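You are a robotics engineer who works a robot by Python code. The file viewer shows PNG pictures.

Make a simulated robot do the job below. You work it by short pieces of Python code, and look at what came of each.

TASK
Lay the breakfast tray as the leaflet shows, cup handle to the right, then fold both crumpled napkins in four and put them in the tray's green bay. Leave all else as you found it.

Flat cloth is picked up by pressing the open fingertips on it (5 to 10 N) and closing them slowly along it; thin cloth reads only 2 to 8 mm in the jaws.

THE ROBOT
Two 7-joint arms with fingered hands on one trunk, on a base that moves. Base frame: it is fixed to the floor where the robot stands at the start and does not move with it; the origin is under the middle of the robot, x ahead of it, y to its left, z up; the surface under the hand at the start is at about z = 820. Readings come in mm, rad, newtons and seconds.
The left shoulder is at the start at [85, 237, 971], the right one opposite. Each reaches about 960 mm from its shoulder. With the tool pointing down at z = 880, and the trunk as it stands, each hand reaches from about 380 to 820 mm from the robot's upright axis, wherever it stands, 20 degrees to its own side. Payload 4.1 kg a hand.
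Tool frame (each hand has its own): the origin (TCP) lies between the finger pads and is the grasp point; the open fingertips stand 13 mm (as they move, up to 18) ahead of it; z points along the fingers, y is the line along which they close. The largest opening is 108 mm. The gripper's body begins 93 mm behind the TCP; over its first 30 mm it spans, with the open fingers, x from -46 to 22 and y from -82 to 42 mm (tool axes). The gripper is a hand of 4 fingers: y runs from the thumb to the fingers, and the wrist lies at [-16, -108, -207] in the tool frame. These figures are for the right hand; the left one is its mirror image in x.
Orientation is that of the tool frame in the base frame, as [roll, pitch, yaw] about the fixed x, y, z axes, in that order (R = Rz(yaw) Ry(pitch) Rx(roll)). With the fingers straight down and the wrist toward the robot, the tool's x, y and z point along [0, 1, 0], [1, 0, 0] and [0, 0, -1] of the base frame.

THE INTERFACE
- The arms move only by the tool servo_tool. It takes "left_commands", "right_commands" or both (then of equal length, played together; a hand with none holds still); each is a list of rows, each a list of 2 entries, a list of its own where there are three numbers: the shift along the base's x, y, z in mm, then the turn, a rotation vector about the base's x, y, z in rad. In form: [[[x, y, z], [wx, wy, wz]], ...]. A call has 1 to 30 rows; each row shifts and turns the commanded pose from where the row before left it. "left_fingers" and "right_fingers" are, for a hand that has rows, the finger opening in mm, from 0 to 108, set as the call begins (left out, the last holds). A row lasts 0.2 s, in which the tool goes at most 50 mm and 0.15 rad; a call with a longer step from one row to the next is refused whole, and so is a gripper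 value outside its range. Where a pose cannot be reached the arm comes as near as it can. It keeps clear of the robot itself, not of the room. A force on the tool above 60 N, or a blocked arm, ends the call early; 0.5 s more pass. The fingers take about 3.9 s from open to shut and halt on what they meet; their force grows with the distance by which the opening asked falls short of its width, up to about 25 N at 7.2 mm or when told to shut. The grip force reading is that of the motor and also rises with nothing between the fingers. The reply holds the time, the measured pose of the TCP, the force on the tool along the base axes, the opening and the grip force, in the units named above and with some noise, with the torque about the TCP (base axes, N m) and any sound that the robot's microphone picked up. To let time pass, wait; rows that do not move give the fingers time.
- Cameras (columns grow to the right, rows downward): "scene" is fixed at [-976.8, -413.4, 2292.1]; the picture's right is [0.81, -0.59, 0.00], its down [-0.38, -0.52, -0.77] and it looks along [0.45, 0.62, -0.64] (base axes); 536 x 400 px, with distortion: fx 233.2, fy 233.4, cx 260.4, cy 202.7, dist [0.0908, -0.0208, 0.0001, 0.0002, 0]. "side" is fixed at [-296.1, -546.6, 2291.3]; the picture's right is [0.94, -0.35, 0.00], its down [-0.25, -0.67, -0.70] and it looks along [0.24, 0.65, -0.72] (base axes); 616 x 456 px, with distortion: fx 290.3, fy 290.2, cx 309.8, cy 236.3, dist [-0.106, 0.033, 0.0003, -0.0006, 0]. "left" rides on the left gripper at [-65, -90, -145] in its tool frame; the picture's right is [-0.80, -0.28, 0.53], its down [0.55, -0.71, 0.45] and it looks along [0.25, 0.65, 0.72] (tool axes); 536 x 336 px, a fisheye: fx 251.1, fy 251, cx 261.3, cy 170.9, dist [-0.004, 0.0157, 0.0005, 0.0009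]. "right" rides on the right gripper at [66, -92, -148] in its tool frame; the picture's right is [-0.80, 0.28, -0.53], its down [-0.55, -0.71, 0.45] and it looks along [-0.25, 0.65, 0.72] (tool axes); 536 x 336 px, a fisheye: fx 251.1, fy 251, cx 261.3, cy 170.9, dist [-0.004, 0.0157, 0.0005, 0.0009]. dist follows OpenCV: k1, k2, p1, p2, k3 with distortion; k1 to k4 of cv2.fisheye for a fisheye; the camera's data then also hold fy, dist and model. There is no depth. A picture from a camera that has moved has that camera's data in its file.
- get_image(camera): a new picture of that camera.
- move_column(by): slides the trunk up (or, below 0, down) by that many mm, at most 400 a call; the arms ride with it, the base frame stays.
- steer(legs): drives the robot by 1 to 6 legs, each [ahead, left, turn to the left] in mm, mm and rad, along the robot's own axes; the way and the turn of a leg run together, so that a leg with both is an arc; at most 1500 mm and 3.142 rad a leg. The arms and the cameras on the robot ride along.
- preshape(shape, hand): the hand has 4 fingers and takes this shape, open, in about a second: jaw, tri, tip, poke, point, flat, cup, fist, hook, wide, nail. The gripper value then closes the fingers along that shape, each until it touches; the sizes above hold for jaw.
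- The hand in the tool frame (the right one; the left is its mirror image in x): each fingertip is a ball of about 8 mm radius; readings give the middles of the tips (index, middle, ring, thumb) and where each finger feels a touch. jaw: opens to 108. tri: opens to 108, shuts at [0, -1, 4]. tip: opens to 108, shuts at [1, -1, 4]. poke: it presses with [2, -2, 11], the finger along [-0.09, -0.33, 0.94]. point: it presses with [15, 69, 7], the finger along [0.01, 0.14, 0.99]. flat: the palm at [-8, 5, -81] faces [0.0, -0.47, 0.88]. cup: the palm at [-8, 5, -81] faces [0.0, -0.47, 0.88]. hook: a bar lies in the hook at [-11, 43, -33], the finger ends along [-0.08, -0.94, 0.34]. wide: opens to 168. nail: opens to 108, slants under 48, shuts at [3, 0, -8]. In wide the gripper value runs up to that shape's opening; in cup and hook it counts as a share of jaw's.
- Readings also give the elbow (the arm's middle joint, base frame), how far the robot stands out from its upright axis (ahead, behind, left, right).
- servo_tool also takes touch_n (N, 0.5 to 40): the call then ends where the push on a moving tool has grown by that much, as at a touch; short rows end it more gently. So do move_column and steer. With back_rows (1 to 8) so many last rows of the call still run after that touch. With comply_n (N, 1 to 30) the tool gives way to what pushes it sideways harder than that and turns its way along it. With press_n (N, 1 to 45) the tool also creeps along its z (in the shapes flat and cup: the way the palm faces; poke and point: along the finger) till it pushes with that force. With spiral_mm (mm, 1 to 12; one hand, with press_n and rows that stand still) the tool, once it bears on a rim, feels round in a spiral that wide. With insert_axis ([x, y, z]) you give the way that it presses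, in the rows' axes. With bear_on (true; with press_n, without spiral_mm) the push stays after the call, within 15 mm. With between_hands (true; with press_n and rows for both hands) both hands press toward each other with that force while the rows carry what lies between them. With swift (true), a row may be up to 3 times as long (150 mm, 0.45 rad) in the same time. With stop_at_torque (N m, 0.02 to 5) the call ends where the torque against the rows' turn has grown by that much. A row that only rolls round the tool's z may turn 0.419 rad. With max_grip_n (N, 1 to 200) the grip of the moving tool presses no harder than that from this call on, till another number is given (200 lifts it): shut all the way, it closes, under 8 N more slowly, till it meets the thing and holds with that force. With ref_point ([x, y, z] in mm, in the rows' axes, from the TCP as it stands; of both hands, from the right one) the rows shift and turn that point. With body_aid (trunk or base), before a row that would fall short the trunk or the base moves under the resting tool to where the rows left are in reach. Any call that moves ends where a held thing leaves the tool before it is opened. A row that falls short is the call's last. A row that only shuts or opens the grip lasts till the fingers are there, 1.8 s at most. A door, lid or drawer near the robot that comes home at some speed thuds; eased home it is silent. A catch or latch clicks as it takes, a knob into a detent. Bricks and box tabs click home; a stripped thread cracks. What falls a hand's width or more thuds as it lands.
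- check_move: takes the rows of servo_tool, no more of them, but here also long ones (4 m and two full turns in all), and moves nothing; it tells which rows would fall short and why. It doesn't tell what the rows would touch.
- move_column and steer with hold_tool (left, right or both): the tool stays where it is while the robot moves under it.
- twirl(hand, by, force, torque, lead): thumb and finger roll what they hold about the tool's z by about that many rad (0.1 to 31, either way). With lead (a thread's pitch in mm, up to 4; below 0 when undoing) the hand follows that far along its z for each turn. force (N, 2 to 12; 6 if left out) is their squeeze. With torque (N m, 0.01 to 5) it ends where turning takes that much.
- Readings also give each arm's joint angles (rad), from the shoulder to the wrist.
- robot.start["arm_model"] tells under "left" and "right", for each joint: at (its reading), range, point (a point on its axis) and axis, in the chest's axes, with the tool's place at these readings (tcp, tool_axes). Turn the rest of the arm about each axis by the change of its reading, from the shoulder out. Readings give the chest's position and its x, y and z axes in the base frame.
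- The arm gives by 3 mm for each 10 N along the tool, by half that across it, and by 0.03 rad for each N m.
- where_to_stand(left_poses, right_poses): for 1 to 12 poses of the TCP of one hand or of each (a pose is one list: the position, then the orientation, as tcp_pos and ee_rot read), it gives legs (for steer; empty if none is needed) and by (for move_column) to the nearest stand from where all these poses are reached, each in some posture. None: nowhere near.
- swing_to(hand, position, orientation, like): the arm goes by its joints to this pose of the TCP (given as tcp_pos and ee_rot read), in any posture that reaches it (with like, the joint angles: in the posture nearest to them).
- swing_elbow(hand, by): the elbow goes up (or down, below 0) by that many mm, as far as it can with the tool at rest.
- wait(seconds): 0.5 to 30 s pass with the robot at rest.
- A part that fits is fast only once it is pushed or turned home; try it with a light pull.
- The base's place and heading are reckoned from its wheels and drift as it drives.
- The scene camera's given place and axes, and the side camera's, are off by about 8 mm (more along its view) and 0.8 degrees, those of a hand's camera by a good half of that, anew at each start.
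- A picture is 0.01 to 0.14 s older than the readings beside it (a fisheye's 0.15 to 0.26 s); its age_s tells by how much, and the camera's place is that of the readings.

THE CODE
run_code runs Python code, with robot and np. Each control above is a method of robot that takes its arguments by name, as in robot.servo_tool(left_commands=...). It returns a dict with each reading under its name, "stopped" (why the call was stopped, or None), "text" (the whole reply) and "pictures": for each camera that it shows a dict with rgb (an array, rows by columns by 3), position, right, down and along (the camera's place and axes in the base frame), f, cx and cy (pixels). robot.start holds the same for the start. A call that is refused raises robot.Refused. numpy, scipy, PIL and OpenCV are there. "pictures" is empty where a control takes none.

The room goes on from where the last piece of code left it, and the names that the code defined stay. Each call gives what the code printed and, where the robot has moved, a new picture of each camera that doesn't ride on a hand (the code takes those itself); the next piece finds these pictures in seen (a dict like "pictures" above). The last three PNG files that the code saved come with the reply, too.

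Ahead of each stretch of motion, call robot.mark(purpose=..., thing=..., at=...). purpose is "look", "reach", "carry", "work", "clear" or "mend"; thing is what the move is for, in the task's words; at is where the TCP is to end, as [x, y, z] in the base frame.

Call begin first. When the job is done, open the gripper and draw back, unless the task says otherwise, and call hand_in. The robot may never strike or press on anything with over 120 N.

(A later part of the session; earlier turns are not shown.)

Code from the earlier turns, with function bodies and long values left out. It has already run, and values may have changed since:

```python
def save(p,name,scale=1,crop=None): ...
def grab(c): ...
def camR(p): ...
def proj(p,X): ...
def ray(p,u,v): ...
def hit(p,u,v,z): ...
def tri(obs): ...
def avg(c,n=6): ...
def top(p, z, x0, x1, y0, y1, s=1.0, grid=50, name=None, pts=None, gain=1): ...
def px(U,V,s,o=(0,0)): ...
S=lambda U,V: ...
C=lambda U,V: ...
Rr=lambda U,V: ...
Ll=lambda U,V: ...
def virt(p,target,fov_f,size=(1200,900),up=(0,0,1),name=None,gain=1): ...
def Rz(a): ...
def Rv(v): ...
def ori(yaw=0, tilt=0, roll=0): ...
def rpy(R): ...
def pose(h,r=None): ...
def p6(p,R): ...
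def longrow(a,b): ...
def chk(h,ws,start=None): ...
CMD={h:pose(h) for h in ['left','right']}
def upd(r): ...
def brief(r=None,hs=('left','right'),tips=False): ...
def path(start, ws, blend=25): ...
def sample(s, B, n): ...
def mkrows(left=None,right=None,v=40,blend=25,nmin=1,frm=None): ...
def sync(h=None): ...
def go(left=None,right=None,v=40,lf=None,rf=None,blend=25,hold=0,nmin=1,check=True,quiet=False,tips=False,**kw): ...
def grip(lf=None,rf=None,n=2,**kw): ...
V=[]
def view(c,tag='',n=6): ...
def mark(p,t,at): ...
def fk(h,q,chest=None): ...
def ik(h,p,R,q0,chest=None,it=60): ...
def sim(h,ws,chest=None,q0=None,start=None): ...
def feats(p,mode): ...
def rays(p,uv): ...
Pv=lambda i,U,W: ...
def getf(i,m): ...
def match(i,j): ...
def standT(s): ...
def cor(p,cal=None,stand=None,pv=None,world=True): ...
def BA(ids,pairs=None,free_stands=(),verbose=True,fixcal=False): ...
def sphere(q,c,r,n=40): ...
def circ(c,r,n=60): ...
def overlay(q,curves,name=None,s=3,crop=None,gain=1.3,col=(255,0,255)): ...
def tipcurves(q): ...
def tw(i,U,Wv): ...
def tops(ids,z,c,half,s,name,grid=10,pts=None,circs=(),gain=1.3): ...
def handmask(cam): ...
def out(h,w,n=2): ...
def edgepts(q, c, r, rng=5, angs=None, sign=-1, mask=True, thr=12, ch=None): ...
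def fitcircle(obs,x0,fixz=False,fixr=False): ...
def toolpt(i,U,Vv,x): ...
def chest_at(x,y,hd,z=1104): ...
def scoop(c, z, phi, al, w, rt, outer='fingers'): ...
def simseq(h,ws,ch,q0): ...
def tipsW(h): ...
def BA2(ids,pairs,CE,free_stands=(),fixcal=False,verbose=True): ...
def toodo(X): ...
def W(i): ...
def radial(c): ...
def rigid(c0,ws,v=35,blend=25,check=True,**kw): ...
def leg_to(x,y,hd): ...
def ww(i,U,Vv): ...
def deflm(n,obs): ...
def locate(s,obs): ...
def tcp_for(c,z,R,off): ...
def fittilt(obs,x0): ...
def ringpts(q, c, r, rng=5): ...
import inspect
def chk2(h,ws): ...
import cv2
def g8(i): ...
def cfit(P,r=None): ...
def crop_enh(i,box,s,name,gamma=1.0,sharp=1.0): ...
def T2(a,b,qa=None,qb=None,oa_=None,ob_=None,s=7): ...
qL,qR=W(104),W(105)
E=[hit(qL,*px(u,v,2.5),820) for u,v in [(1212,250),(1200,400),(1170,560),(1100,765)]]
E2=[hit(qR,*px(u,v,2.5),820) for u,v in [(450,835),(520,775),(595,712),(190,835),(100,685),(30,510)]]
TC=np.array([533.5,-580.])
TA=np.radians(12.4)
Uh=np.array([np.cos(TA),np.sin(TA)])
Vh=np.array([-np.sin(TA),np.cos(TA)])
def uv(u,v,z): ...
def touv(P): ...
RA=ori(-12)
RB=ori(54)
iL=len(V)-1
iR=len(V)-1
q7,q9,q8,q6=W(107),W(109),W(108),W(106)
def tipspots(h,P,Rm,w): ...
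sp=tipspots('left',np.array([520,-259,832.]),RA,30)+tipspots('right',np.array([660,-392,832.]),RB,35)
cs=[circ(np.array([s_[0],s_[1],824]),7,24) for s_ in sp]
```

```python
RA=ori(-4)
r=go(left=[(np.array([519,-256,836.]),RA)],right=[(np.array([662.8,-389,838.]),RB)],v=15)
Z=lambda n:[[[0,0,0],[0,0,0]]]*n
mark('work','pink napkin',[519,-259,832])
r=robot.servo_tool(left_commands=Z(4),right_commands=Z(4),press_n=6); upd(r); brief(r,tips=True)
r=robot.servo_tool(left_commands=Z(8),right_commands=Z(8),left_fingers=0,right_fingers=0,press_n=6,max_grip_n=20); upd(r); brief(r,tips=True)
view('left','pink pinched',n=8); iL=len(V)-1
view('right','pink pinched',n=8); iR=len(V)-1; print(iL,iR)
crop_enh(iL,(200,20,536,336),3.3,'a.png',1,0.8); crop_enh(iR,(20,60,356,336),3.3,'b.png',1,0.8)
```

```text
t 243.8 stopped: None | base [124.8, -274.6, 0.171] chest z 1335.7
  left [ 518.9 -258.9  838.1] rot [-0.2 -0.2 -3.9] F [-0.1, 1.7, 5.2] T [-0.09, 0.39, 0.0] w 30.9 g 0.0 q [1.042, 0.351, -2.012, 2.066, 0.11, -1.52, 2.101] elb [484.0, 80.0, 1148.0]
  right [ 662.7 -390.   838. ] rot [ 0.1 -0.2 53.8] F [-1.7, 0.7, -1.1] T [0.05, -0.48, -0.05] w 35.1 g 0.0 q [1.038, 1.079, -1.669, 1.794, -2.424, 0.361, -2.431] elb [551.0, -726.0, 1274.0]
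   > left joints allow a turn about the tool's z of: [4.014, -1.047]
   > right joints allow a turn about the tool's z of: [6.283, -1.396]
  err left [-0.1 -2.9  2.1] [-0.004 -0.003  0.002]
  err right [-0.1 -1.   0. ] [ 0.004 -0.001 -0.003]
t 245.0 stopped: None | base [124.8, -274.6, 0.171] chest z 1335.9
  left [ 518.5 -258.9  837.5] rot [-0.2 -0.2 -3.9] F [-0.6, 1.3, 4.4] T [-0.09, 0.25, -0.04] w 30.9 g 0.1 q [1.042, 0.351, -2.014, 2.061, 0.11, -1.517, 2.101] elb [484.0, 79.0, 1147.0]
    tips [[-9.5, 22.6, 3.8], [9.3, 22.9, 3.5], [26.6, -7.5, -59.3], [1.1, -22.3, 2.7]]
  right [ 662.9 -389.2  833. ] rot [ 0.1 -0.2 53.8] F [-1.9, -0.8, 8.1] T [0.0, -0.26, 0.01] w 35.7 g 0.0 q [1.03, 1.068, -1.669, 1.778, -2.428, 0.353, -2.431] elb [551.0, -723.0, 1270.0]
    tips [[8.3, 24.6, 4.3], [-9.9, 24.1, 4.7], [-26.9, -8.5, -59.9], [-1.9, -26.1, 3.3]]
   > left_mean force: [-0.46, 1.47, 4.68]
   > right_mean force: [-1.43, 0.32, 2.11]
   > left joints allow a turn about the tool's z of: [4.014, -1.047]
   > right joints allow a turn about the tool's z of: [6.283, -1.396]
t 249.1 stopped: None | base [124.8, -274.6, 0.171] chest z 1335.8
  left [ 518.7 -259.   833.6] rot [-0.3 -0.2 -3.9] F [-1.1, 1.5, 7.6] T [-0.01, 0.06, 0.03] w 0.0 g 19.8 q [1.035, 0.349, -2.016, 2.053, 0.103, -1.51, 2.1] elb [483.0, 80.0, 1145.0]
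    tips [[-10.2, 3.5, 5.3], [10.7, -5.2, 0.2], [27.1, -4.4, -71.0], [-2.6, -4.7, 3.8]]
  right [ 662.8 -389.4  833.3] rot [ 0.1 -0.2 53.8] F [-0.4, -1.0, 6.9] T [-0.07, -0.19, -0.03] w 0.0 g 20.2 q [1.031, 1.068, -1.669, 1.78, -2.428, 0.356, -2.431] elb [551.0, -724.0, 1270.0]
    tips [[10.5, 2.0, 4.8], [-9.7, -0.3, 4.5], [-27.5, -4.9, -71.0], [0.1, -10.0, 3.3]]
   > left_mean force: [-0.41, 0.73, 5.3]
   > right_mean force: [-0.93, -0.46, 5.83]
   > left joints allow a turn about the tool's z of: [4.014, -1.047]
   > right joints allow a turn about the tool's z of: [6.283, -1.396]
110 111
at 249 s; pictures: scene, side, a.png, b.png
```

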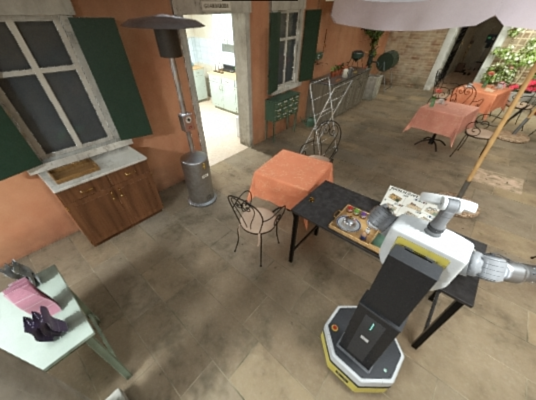

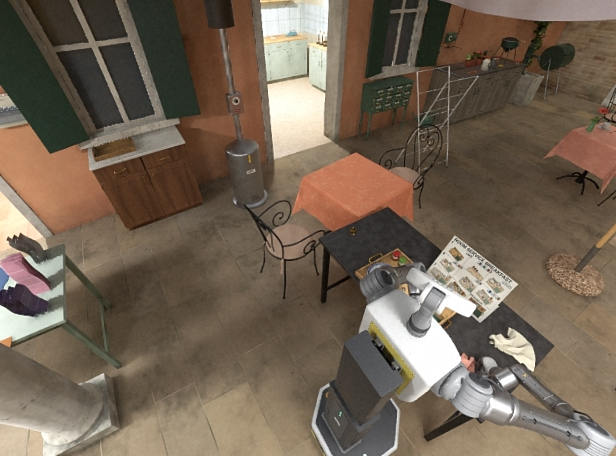

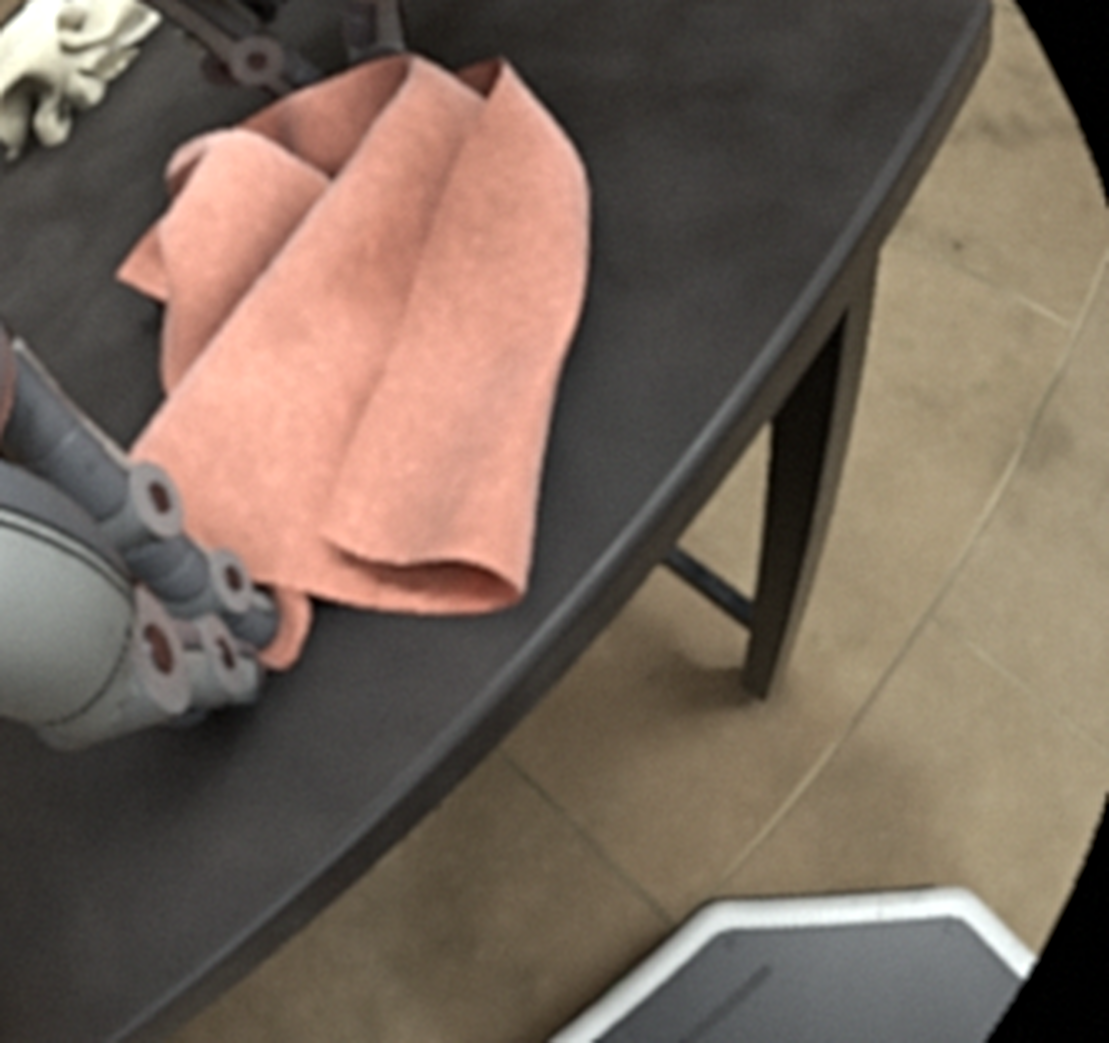

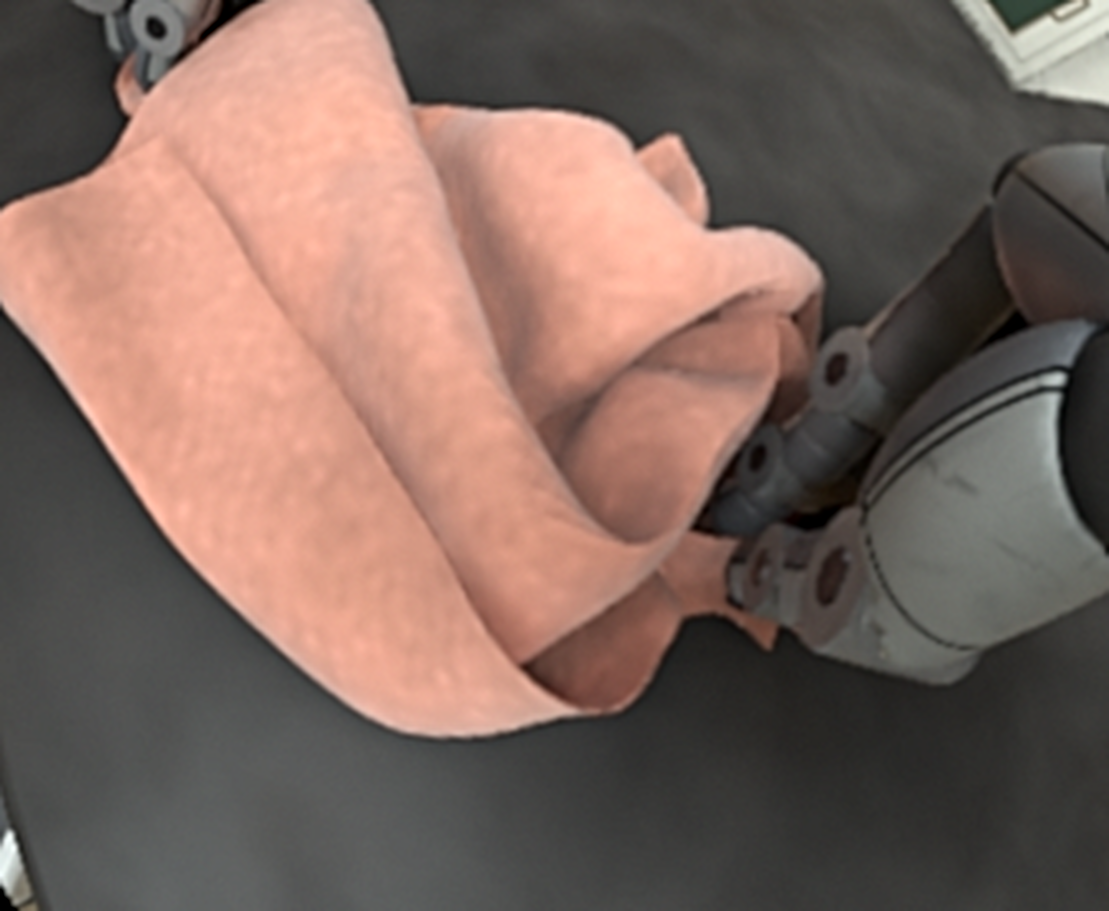

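```python
sync('left'); sync('right')
PL,RL=CMD['left']; PR,RR=CMD['right']
r=go(left=[(PL+[0,0,70],RL)],right=[(PR+[0,0,70],RR)],v=15,tips=True)
view('left','pink lift',n=8); iL=len(V)-1
view('right','pink lift',n=8); iR=len(V)-1; print(iL,iR)
crop_enh(iL,(200,20,536,336),3.3,'a.png',1,0.8); crop_enh(iR,(20,60,356,336),3.3,'b.png',1,0.8)
```

```text
t 251.0 stopped: None | base [124.8, -274.6, 0.171] chest z 1335.5
  left [ 519.5 -259.   901.9] rot [-0.2 -0.2 -3.8] F [-0.4, 2.0, 1.5] T [-0.28, 0.06, -0.11] w 0.0 g 20.1 q [1.119, 0.384, -1.934, 2.227, 0.204, -1.627, 2.079] elb [500.0, 85.0, 1178.1]
    tips [[-10.2, 3.5, 5.3], [10.7, -5.2, 0.2], [27.1, -4.4, -71.0], [-2.6, -4.7, 3.8]]
  right [ 663.1 -389.7  900.7] rot [ 0.1 -0.2 53.8] F [-2.1, 0.4, -0.5] T [-0.14, -0.47, -0.28] w 0.0 g 20.1 q [1.168, 1.166, -1.703, 1.913, -2.309, 0.401, -2.457] elb [550.0, -737.0, 1323.0]
    tips [[11.4, 1.3, 3.5], [-9.7, -0.3, 4.5], [-27.5, -4.9, -71.0], [1.3, -8.5, 2.6]]
   > left joints allow a turn about the tool's z of: [3.665, -0.873]
   > right joints allow a turn about the tool's z of: [6.283, -0.175]
  err left [ 0.8  0.  -1.7] [ 0.001 -0.     0.001]
  err right [ 0.3 -0.3 -2.6] [0. 0. 0.]
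112 113
at 252 s; pictures: scene, side, a.png, b.png
```

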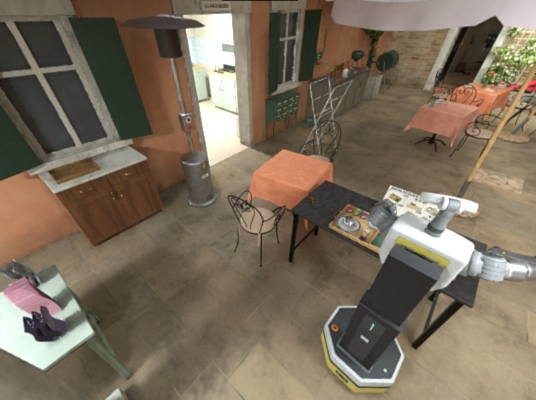

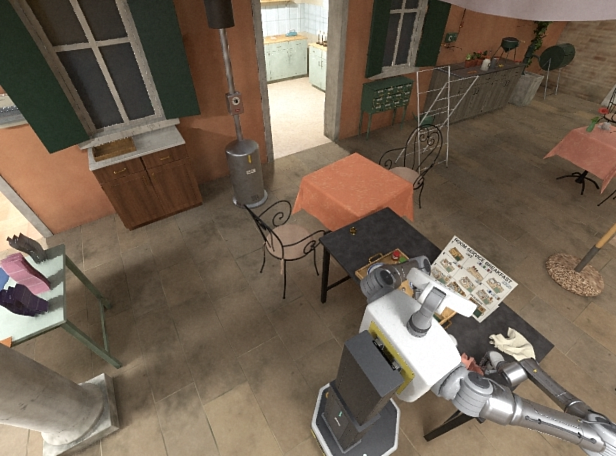

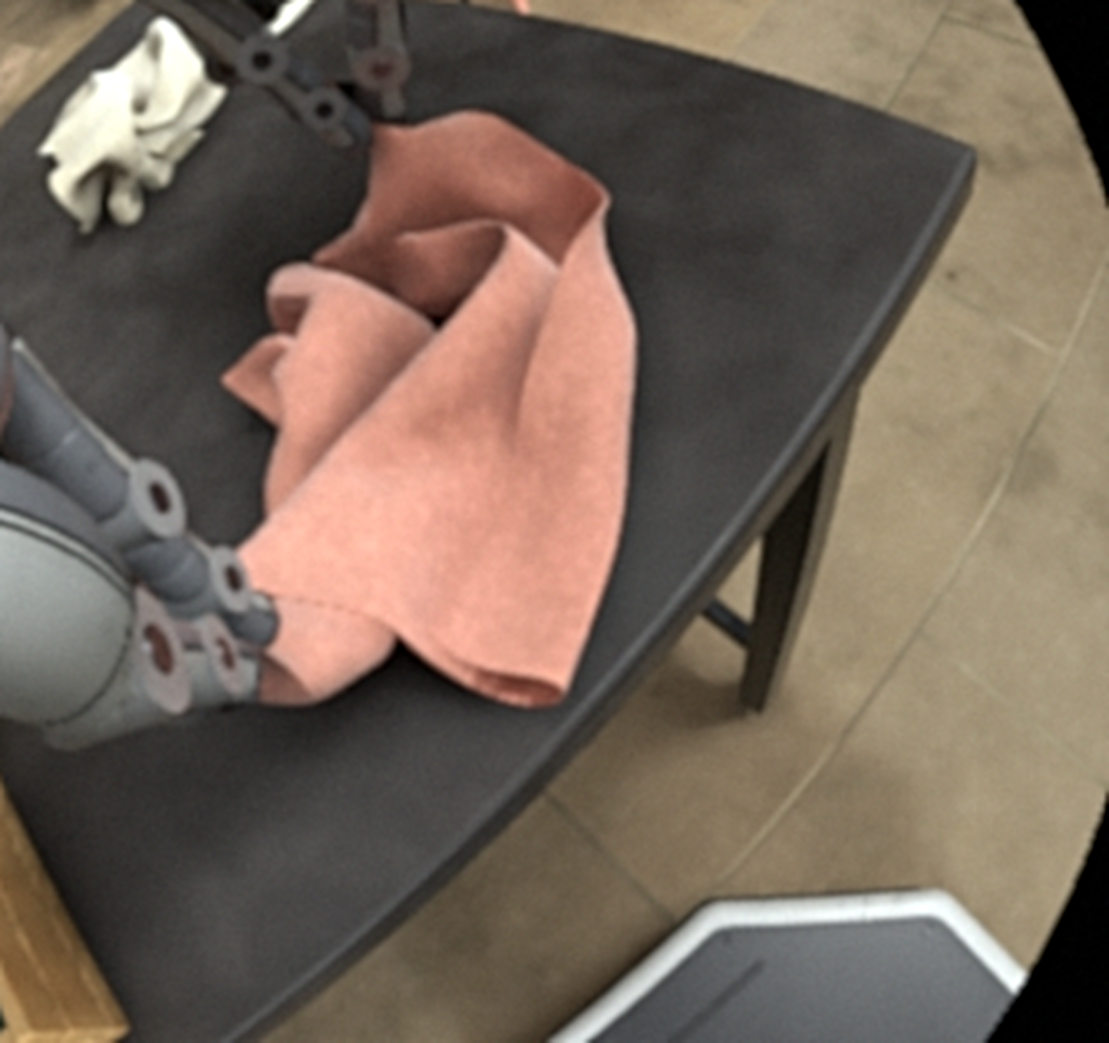

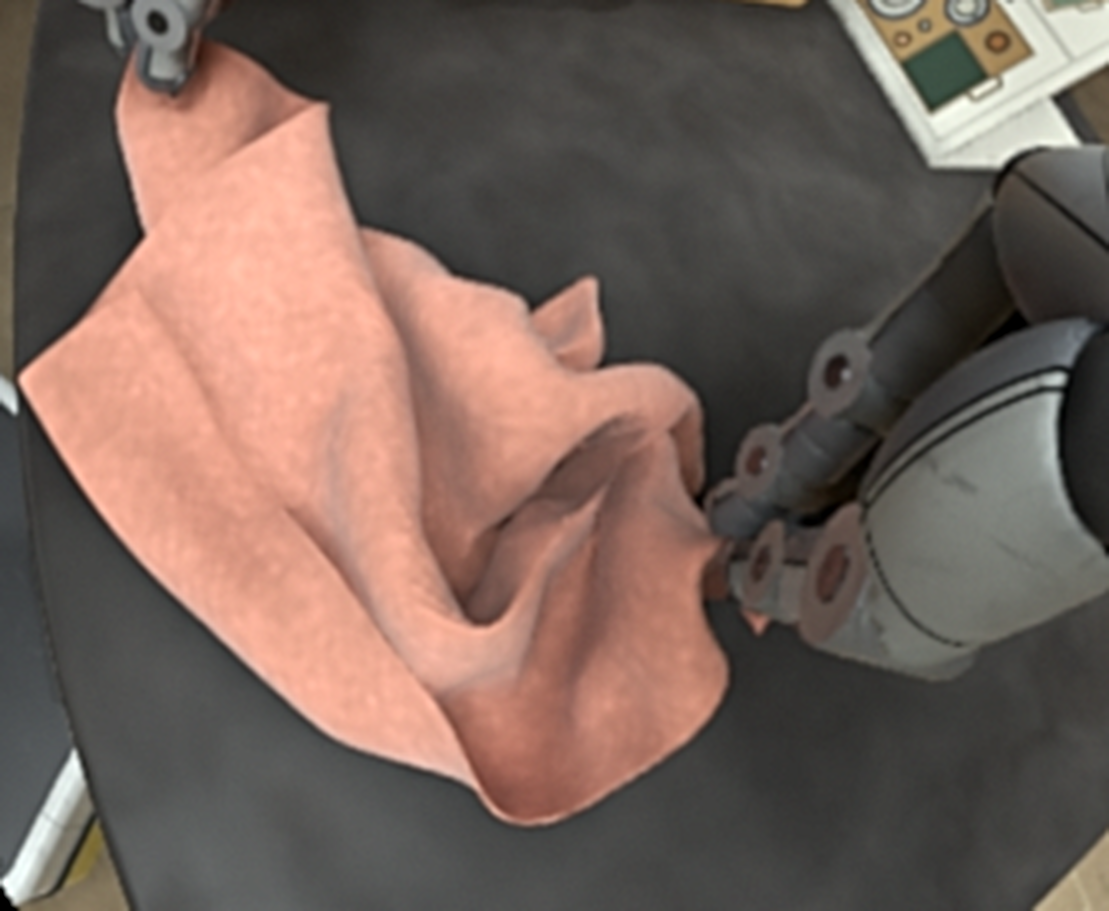

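```python
print(touv(pose('left')[0]),touv(pose('right')[0]))
mark('work','pink napkin',list(uv(250,330,1150)))
r=go(left=[(uv(130,320,1010),ori(-4)),(uv(240,325,1150),ori(-3))],right=[(uv(200,120,1010),ori(40)),(uv(240,85,1150),ori(27))],v=25,hold=3,tips=True)
view('left','pink hang',n=6); iL=len(V)-1
view('right','pink hang',n=6); iR=len(V)-1; print(iL,iR)
view('side','pink hang',n=6); iS=len(V)-1
save(V[iL],'a.png',2.2); save(V[iR],'b.png',2.2); crop_enh(iS,(400,260,580,420),5,'c.png',1,0.8)
```

```text
[ 55.3 316.5 901.9] [167.4 158.  900.7]
t 256.5 stopped: None | base [124.8, -274.6, 0.171] chest z 1335.1
  left [ 699.  -211.5 1148.4] rot [ 0.5  0.2 -3.4] F [-0.9, 0.3, 2.1] T [0.02, 0.13, 0.04] w 0.0 g 20.2 q [1.545, 0.691, -1.459, 2.173, 0.888, -1.412, 1.672] elb [518.0, 145.0, 1384.0]
    tips [[-10.2, 3.5, 5.3], [10.7, -5.2, 0.2], [27.1, -4.4, -71.0], [-2.6, -4.7, 3.8]]
  right [ 749.2 -446.2 1146.7] rot [ 0.2  0.2 27.5] F [-0.4, 1.6, -0.2] T [-0.15, -0.15, -0.18] w 0.0 g 19.8 q [1.588, 1.47, -1.637, 1.95, -1.747, 0.75, -2.498] elb [488.0, -778.0, 1458.0]
    tips [[11.4, 1.3, 3.5], [-9.7, -0.3, 4.5], [-27.5, -4.9, -71.0], [1.3, -8.5, 2.6]]
   > left_mean force: [-0.64, 0.71, 1.78]
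   > right_mean force: [-0.39, 1.57, 0.05]
   > left joints allow a turn about the tool's z of: [4.189, -1.571]
   > right joints allow a turn about the tool's z of: [5.934, -0.175]
  err left [ 0.9 -0.5 -1.6] [ 0.009  0.003 -0.007]
  err right [-0.4 -0.8 -3.3] [0.001 0.005 0.009]
114 115
at 257 s; pictures: scene, side, a.png, b.png, c.png
```

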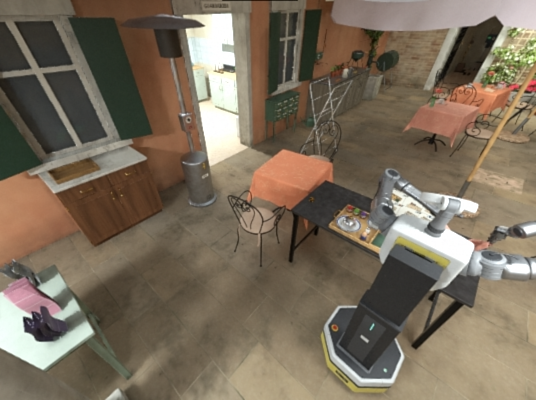

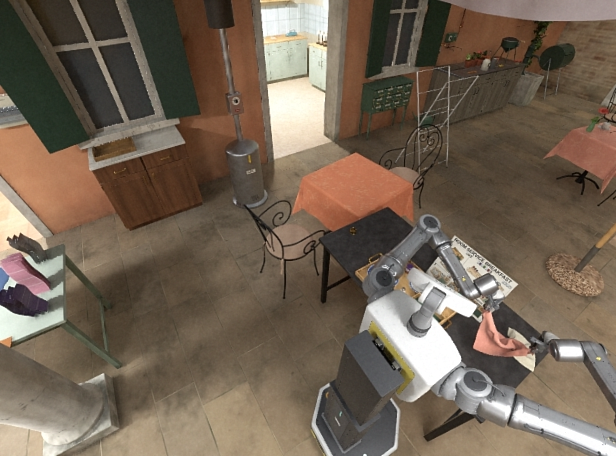

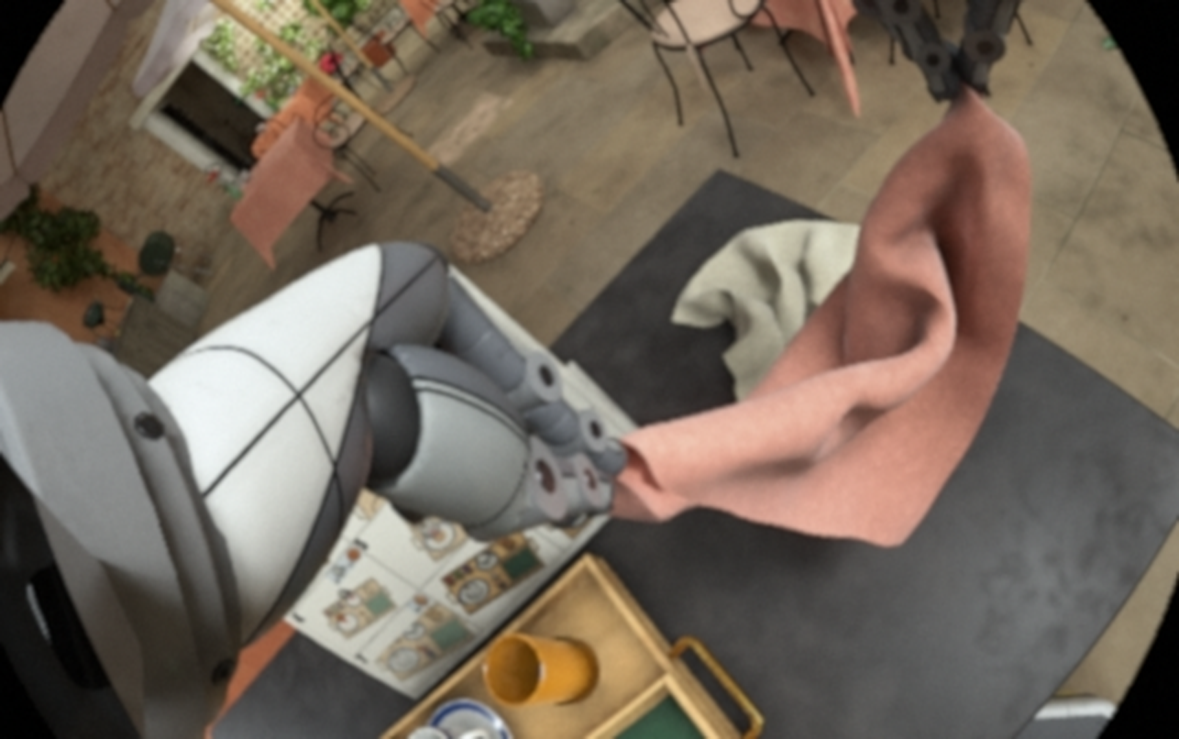

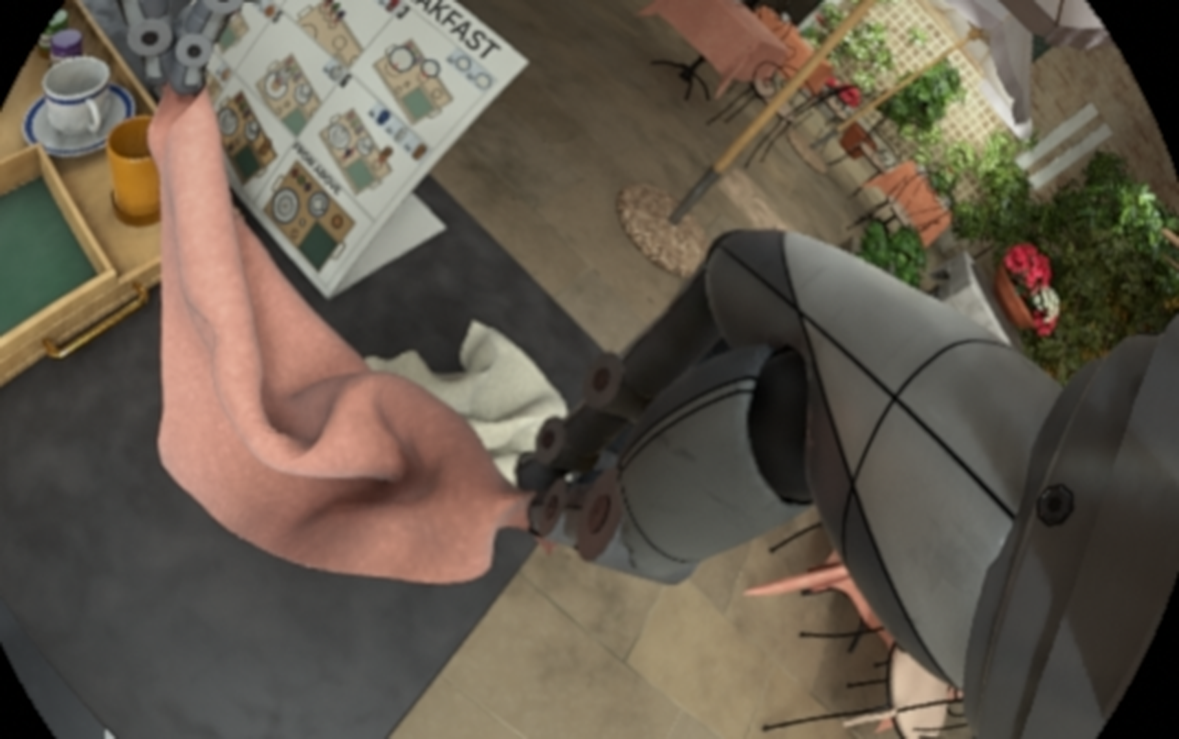

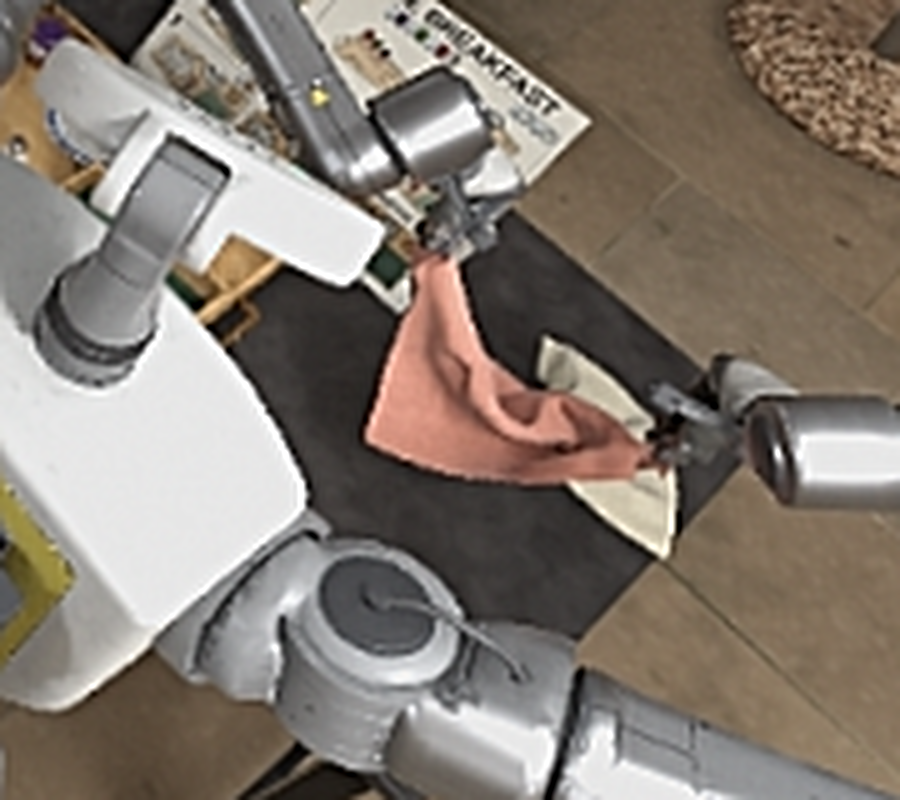

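```python
qL,qR,qS=W(114),W(115),W(116)
Cn,res=tri([(qL,*px(897,545,2.2)),(qR,*px(163,455,2.2))]); print(Cn,res,touv(Cn))
Cn2,res=tri([(qL,*px(897,545,2.2)),(qR,*px(163,455,2.2)),(qS,*px(368,440,5,(400,260)))]); print(Cn2,res)
for h in ('left','right'): print(h,np.linalg.norm(pose(h)[0]-Cn))
crop_enh(114,(260,20,490,270),4.5,'a.png',1,1.0); crop_enh(115,(50,20,280,280),4.5,'b.png',1,1.0)
```

```text
[ 650.38573921 -303.19382875  943.50477314] [array([-0.7, -0.6]), array([-0.7,  0.7])] [173.6 245.2 943.5]
[ 650.40163021 -302.85961485  939.79369205] [array([-0.9, -0. ]), array([-0.4,  1.3]), array([ 0.1, -0.1])]
left 229.68055766973853
right 267.40105342061696
at 257 s; pictures: a.png, b.png
```

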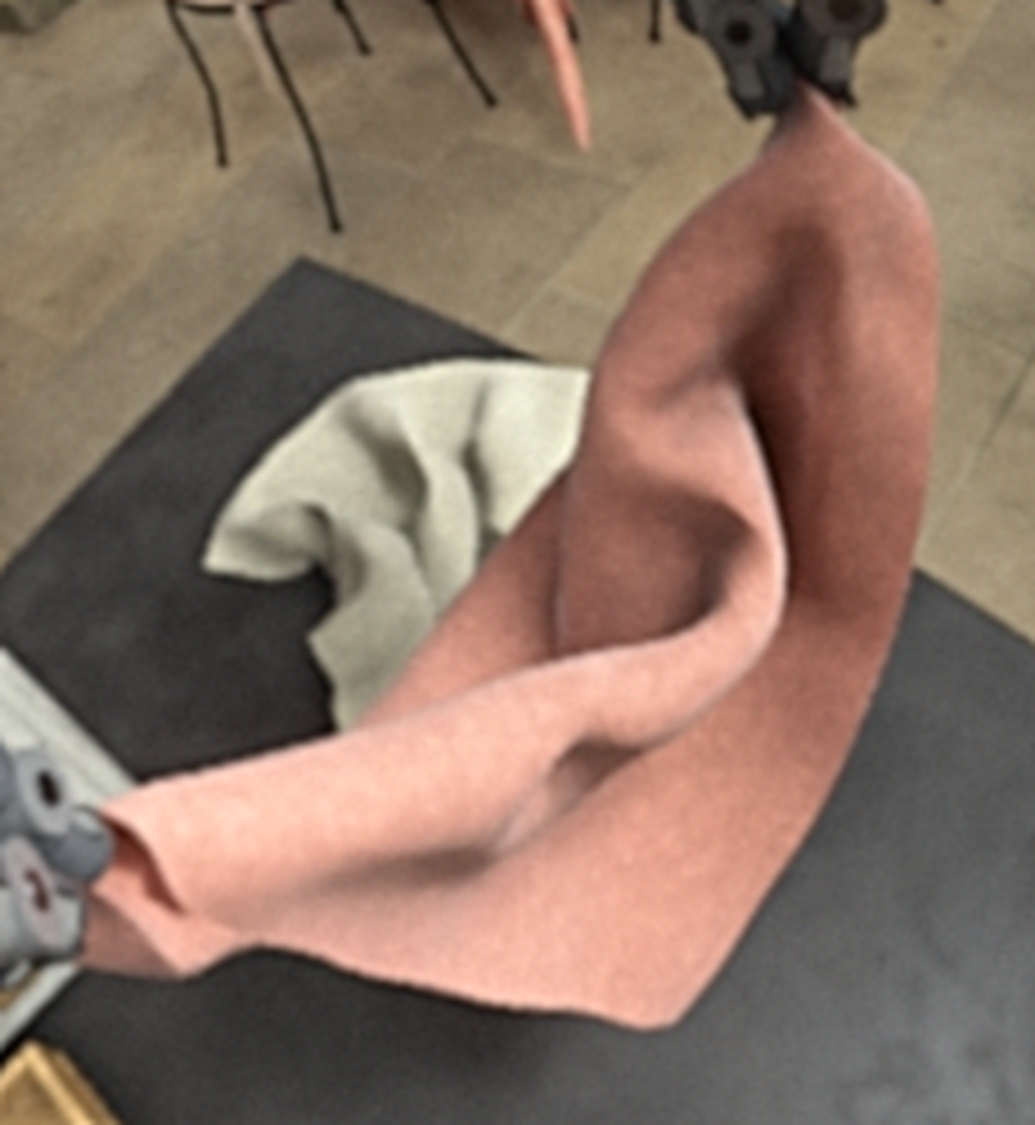

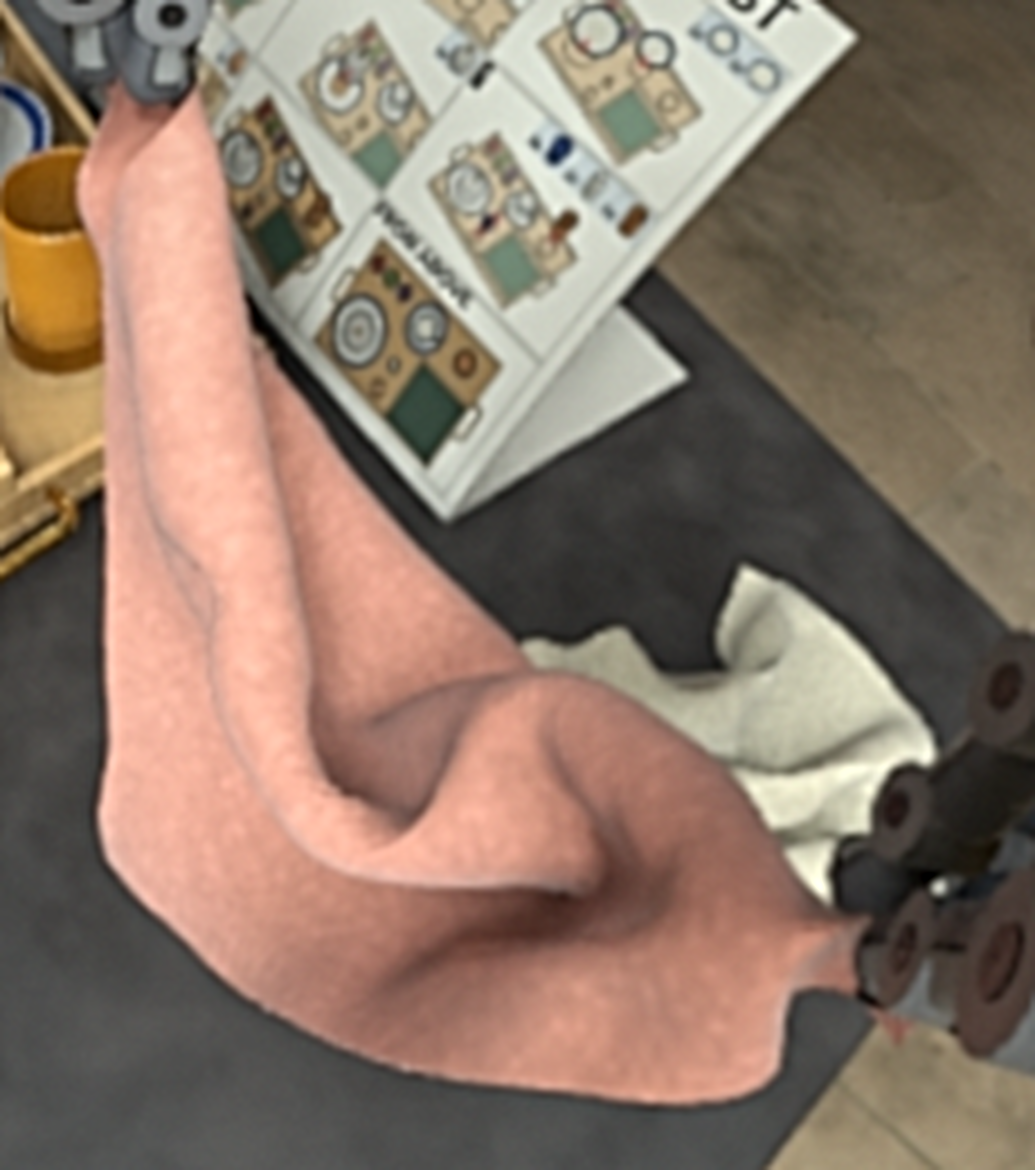

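```python
def ray(q,u,v):
    p1=hit(q,u,v,800); p0=np.array(q['position'],float); d=p1-p0; return p0,d/np.linalg.norm(d)
def plane(q,a,b):
    p0,d1=ray(q,*a); _,d2=ray(q,*b); n=np.cross(d1,d2); n/=np.linalg.norm(n); return n,n@p0
n1,d1=plane(qL,px(365,715,4.5,(260,20)),px(560,470,4.5,(260,20)))
n2,d2=plane(qR,px(300,410,4.5,(50,20)),px(515,635,4.5,(50,20)))
for z in (1000,970,950,930,900):
    xy=np.linalg.solve(np.array([n1[:2],n2[:2]]),np.array([d1-n1[2]*z,d2-n2[2]*z])); D=np.array([*xy,z])
    print(touv(D),np.linalg.norm(D-pose('left')[0]).round(),np.linalg.norm(D-pose('right')[0]).round())
```

```text
Traceback (most recent call last):
  File "code108", line 3, in ray
    p1=hit(q,u,v,800); p0=np.array(q['position'],float); d=p1-p0; return p0,d/np.linalg.norm(d)
  File "code2", line 29, in hit
    w=ray(p,u,v);o=np.array(p['position']);return o+w*(z-o[2])/w[2]
  File "code108", line 3, in ray
    p1=hit(q,u,v,800); p0=np.array(q['position'],float); d=p1-p0; return p0,d/np.linalg.norm(d)
  File "code2", line 29, in hit
    w=ray(p,u,v);o=np.array(p['position']);return o+w*(z-o[2])/w[2]
RecursionError: maximum recursion depth exceeded
at 257 s; pictures: none, as the robot has not moved
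```

```python
print({k:(v if k!='rgb' else None) for k,v in qL.items()})
print({k:(v if k!='rgb' else None) for k,v in qS.items()})
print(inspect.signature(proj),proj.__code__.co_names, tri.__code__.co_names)
users=[k for k,v in list(globals().items()) if callable(v) and hasattr(v,'__code__') and ('ray' in v.__code__.co_names or 'plane' in v.__code__.co_names)]
print(users)
def ray(p,u,v):
    f=p['f']; fy=p.get('fy',f); K=np.array([[f,0,p['cx']],[0,fy,p['cy']],[0,0,1.]])
    d=np.array(p.get('dist',[0]*5),float)
    x=(u-p['cx'])/f; y=(v-p['cy'])/fy
    if 'fish' in str(p.get('model','')):
        td=np.hypot(x,y); t=td
        for _ in range(20):
            g=t*(1+d[0]*t**2+d[1]*t**4+d[2]*t**6+d[3]*t**8)-td
            t-=g/(1+3*d[0]*t**2+5*d[1]*t**4+7*d[2]*t**6+9*d[3]*t**8)
        c=np.array([np.sin(t)*x/max(td,1e-9),np.sin(t)*y/max(td,1e-9),np.cos(t)])
    else:
        xy=cv2.undistortPointsIter(np.array([[[u,v]]],float),K,d,None,None,(3,50,1e-9)).ravel(); c=np.array([*xy,1.])
    w=c[0]*np.array(p['right'])+c[1]*np.array(p['down'])+c[2]*np.array(p['along'])
    return w/np.linalg.norm(w)
for q_ in (qL,qR,qS):
    print(proj(q_,hit(q_,400,250,830)),proj(q_,hit(q_,130,300,830)))
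```

```text
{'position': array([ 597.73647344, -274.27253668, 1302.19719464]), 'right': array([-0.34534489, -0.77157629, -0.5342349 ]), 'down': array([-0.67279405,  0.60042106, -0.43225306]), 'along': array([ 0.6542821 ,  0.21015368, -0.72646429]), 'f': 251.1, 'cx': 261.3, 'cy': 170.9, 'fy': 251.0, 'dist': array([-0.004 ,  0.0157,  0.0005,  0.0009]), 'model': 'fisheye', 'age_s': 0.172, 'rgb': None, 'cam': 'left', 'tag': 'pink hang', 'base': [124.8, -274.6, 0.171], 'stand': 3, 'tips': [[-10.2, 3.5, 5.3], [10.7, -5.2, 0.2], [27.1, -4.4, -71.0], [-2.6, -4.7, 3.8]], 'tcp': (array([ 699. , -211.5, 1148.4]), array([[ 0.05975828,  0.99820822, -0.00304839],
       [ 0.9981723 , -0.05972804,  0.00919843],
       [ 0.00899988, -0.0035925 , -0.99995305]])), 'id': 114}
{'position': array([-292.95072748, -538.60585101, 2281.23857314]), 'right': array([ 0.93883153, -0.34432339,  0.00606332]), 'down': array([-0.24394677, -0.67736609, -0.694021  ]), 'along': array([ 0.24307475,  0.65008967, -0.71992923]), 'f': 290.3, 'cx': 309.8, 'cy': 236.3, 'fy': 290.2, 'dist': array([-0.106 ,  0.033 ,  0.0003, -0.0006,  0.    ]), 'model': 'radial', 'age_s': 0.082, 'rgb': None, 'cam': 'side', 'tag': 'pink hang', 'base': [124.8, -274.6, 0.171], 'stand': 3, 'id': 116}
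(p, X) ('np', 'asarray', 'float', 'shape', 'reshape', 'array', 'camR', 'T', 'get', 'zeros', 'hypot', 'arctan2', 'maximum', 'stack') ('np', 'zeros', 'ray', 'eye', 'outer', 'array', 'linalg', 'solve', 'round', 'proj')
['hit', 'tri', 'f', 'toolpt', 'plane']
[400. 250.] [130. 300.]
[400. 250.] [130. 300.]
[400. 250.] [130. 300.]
at 257 s; pictures: none, as the robot has not moved
```

```python
def vplane(q,a,b):
    n=np.cross(ray(q,*a),ray(q,*b)); n/=np.linalg.norm(n); return n,n@np.array(q['position'])
print(tri([(qL,*px(897,545,2.2)),(qR,*px(163,455,2.2))]))
n1,d1=vplane(qL,px(365,715,4.5,(260,20)),px(560,470,4.5,(260,20)))
n2,d2=vplane(qR,px(300,410,4.5,(50,20)),px(515,635,4.5,(50,20)))
for z in (1000,970,950,930,900):
    xy=np.linalg.solve(np.array([n1[:2],n2[:2]]),np.array([d1-n1[2]*z,d2-n2[2]*z])); D_=np.array([*xy,z])
    print(touv(D_),np.linalg.norm(D_-pose('left')[0]).round(),np.linalg.norm(D_-pose('right')[0]).round())
```

```text
(array([ 650.38573921, -303.19382875,  943.50477314]), [array([-0.7, -0.6]), array([-0.7,  0.7])])
[ 255.8 1171.7 1000. ] 860.0 1097.0
[ 267.7 1277.9  970. ] 970.0 1207.0
[ 275.6 1348.6  950. ] 1044.0 1280.0
[ 283.5 1419.3  930. ] 1117.0 1353.0
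[ 295.4 1525.5  900. ] 1228.0 1463.0
at 257 s; pictures: none, as the robot has not moved
```

```python
mark('work','pink napkin',list(uv(262,345,945)))
r=go(left=[(uv(240,335,1030),ori(-3)),(uv(262,340,945),ori(-8))],right=[(uv(240,70,1030),ori(27)),(uv(262,55,945),ori(32))],v=22,hold=2)
view('left','pink tent',n=6); iL=len(V)-1
view('right','pink tent',n=6); iR=len(V)-1; print(iL,iR)
view('side','pink tent',n=6); iS=len(V)-1
save(V[iL],'a.png',2.2); save(V[iR],'b.png',2.2); crop_enh(iS,(400,260,580,420),5,'c.png',1,0.8)
```

```text
t 259.8 stopped: None | base [124.8, -274.6, 0.171] chest z 1335.1
  left [ 717.  -191.7  943.2] rot [ 0.5  0.1 -7.9] F [-1.6, 2.2, 4.1] T [-0.22, 0.12, 0.02] w 0.0 g 19.1 q [1.237, 0.597, -1.698, 1.915, 0.456, -1.134, 1.646] elb [503.0, 147.0, 1253.0]
  right [ 777.1 -470.9  941.8] rot [-0.1  0.3 32. ] F [-1.7, 1.3, -0.8] T [-0.01, -0.31, 0.03] w 0.0 g 20.0 q [1.271, 1.253, -1.747, 1.684, -2.032, 0.391, -2.466] elb [539.0, -750.0, 1362.0]
   > left_mean force: [-1.31, 1.84, 4.09]
   > right_mean force: [-1.61, 1.05, -0.93]
   > left joints allow a turn about the tool's z of: [4.189, -1.745]
   > right joints allow a turn about the tool's z of: [6.109, 0.0]
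  err left [ 0.6 -0.  -1.8] [0.009 0.    0.002]
  err right [-0.5 -0.9 -3.2] [-0.005  0.004 -0.   ]
117 118
at 260 s; pictures: scene, side, a.png, b.png, c.png
```

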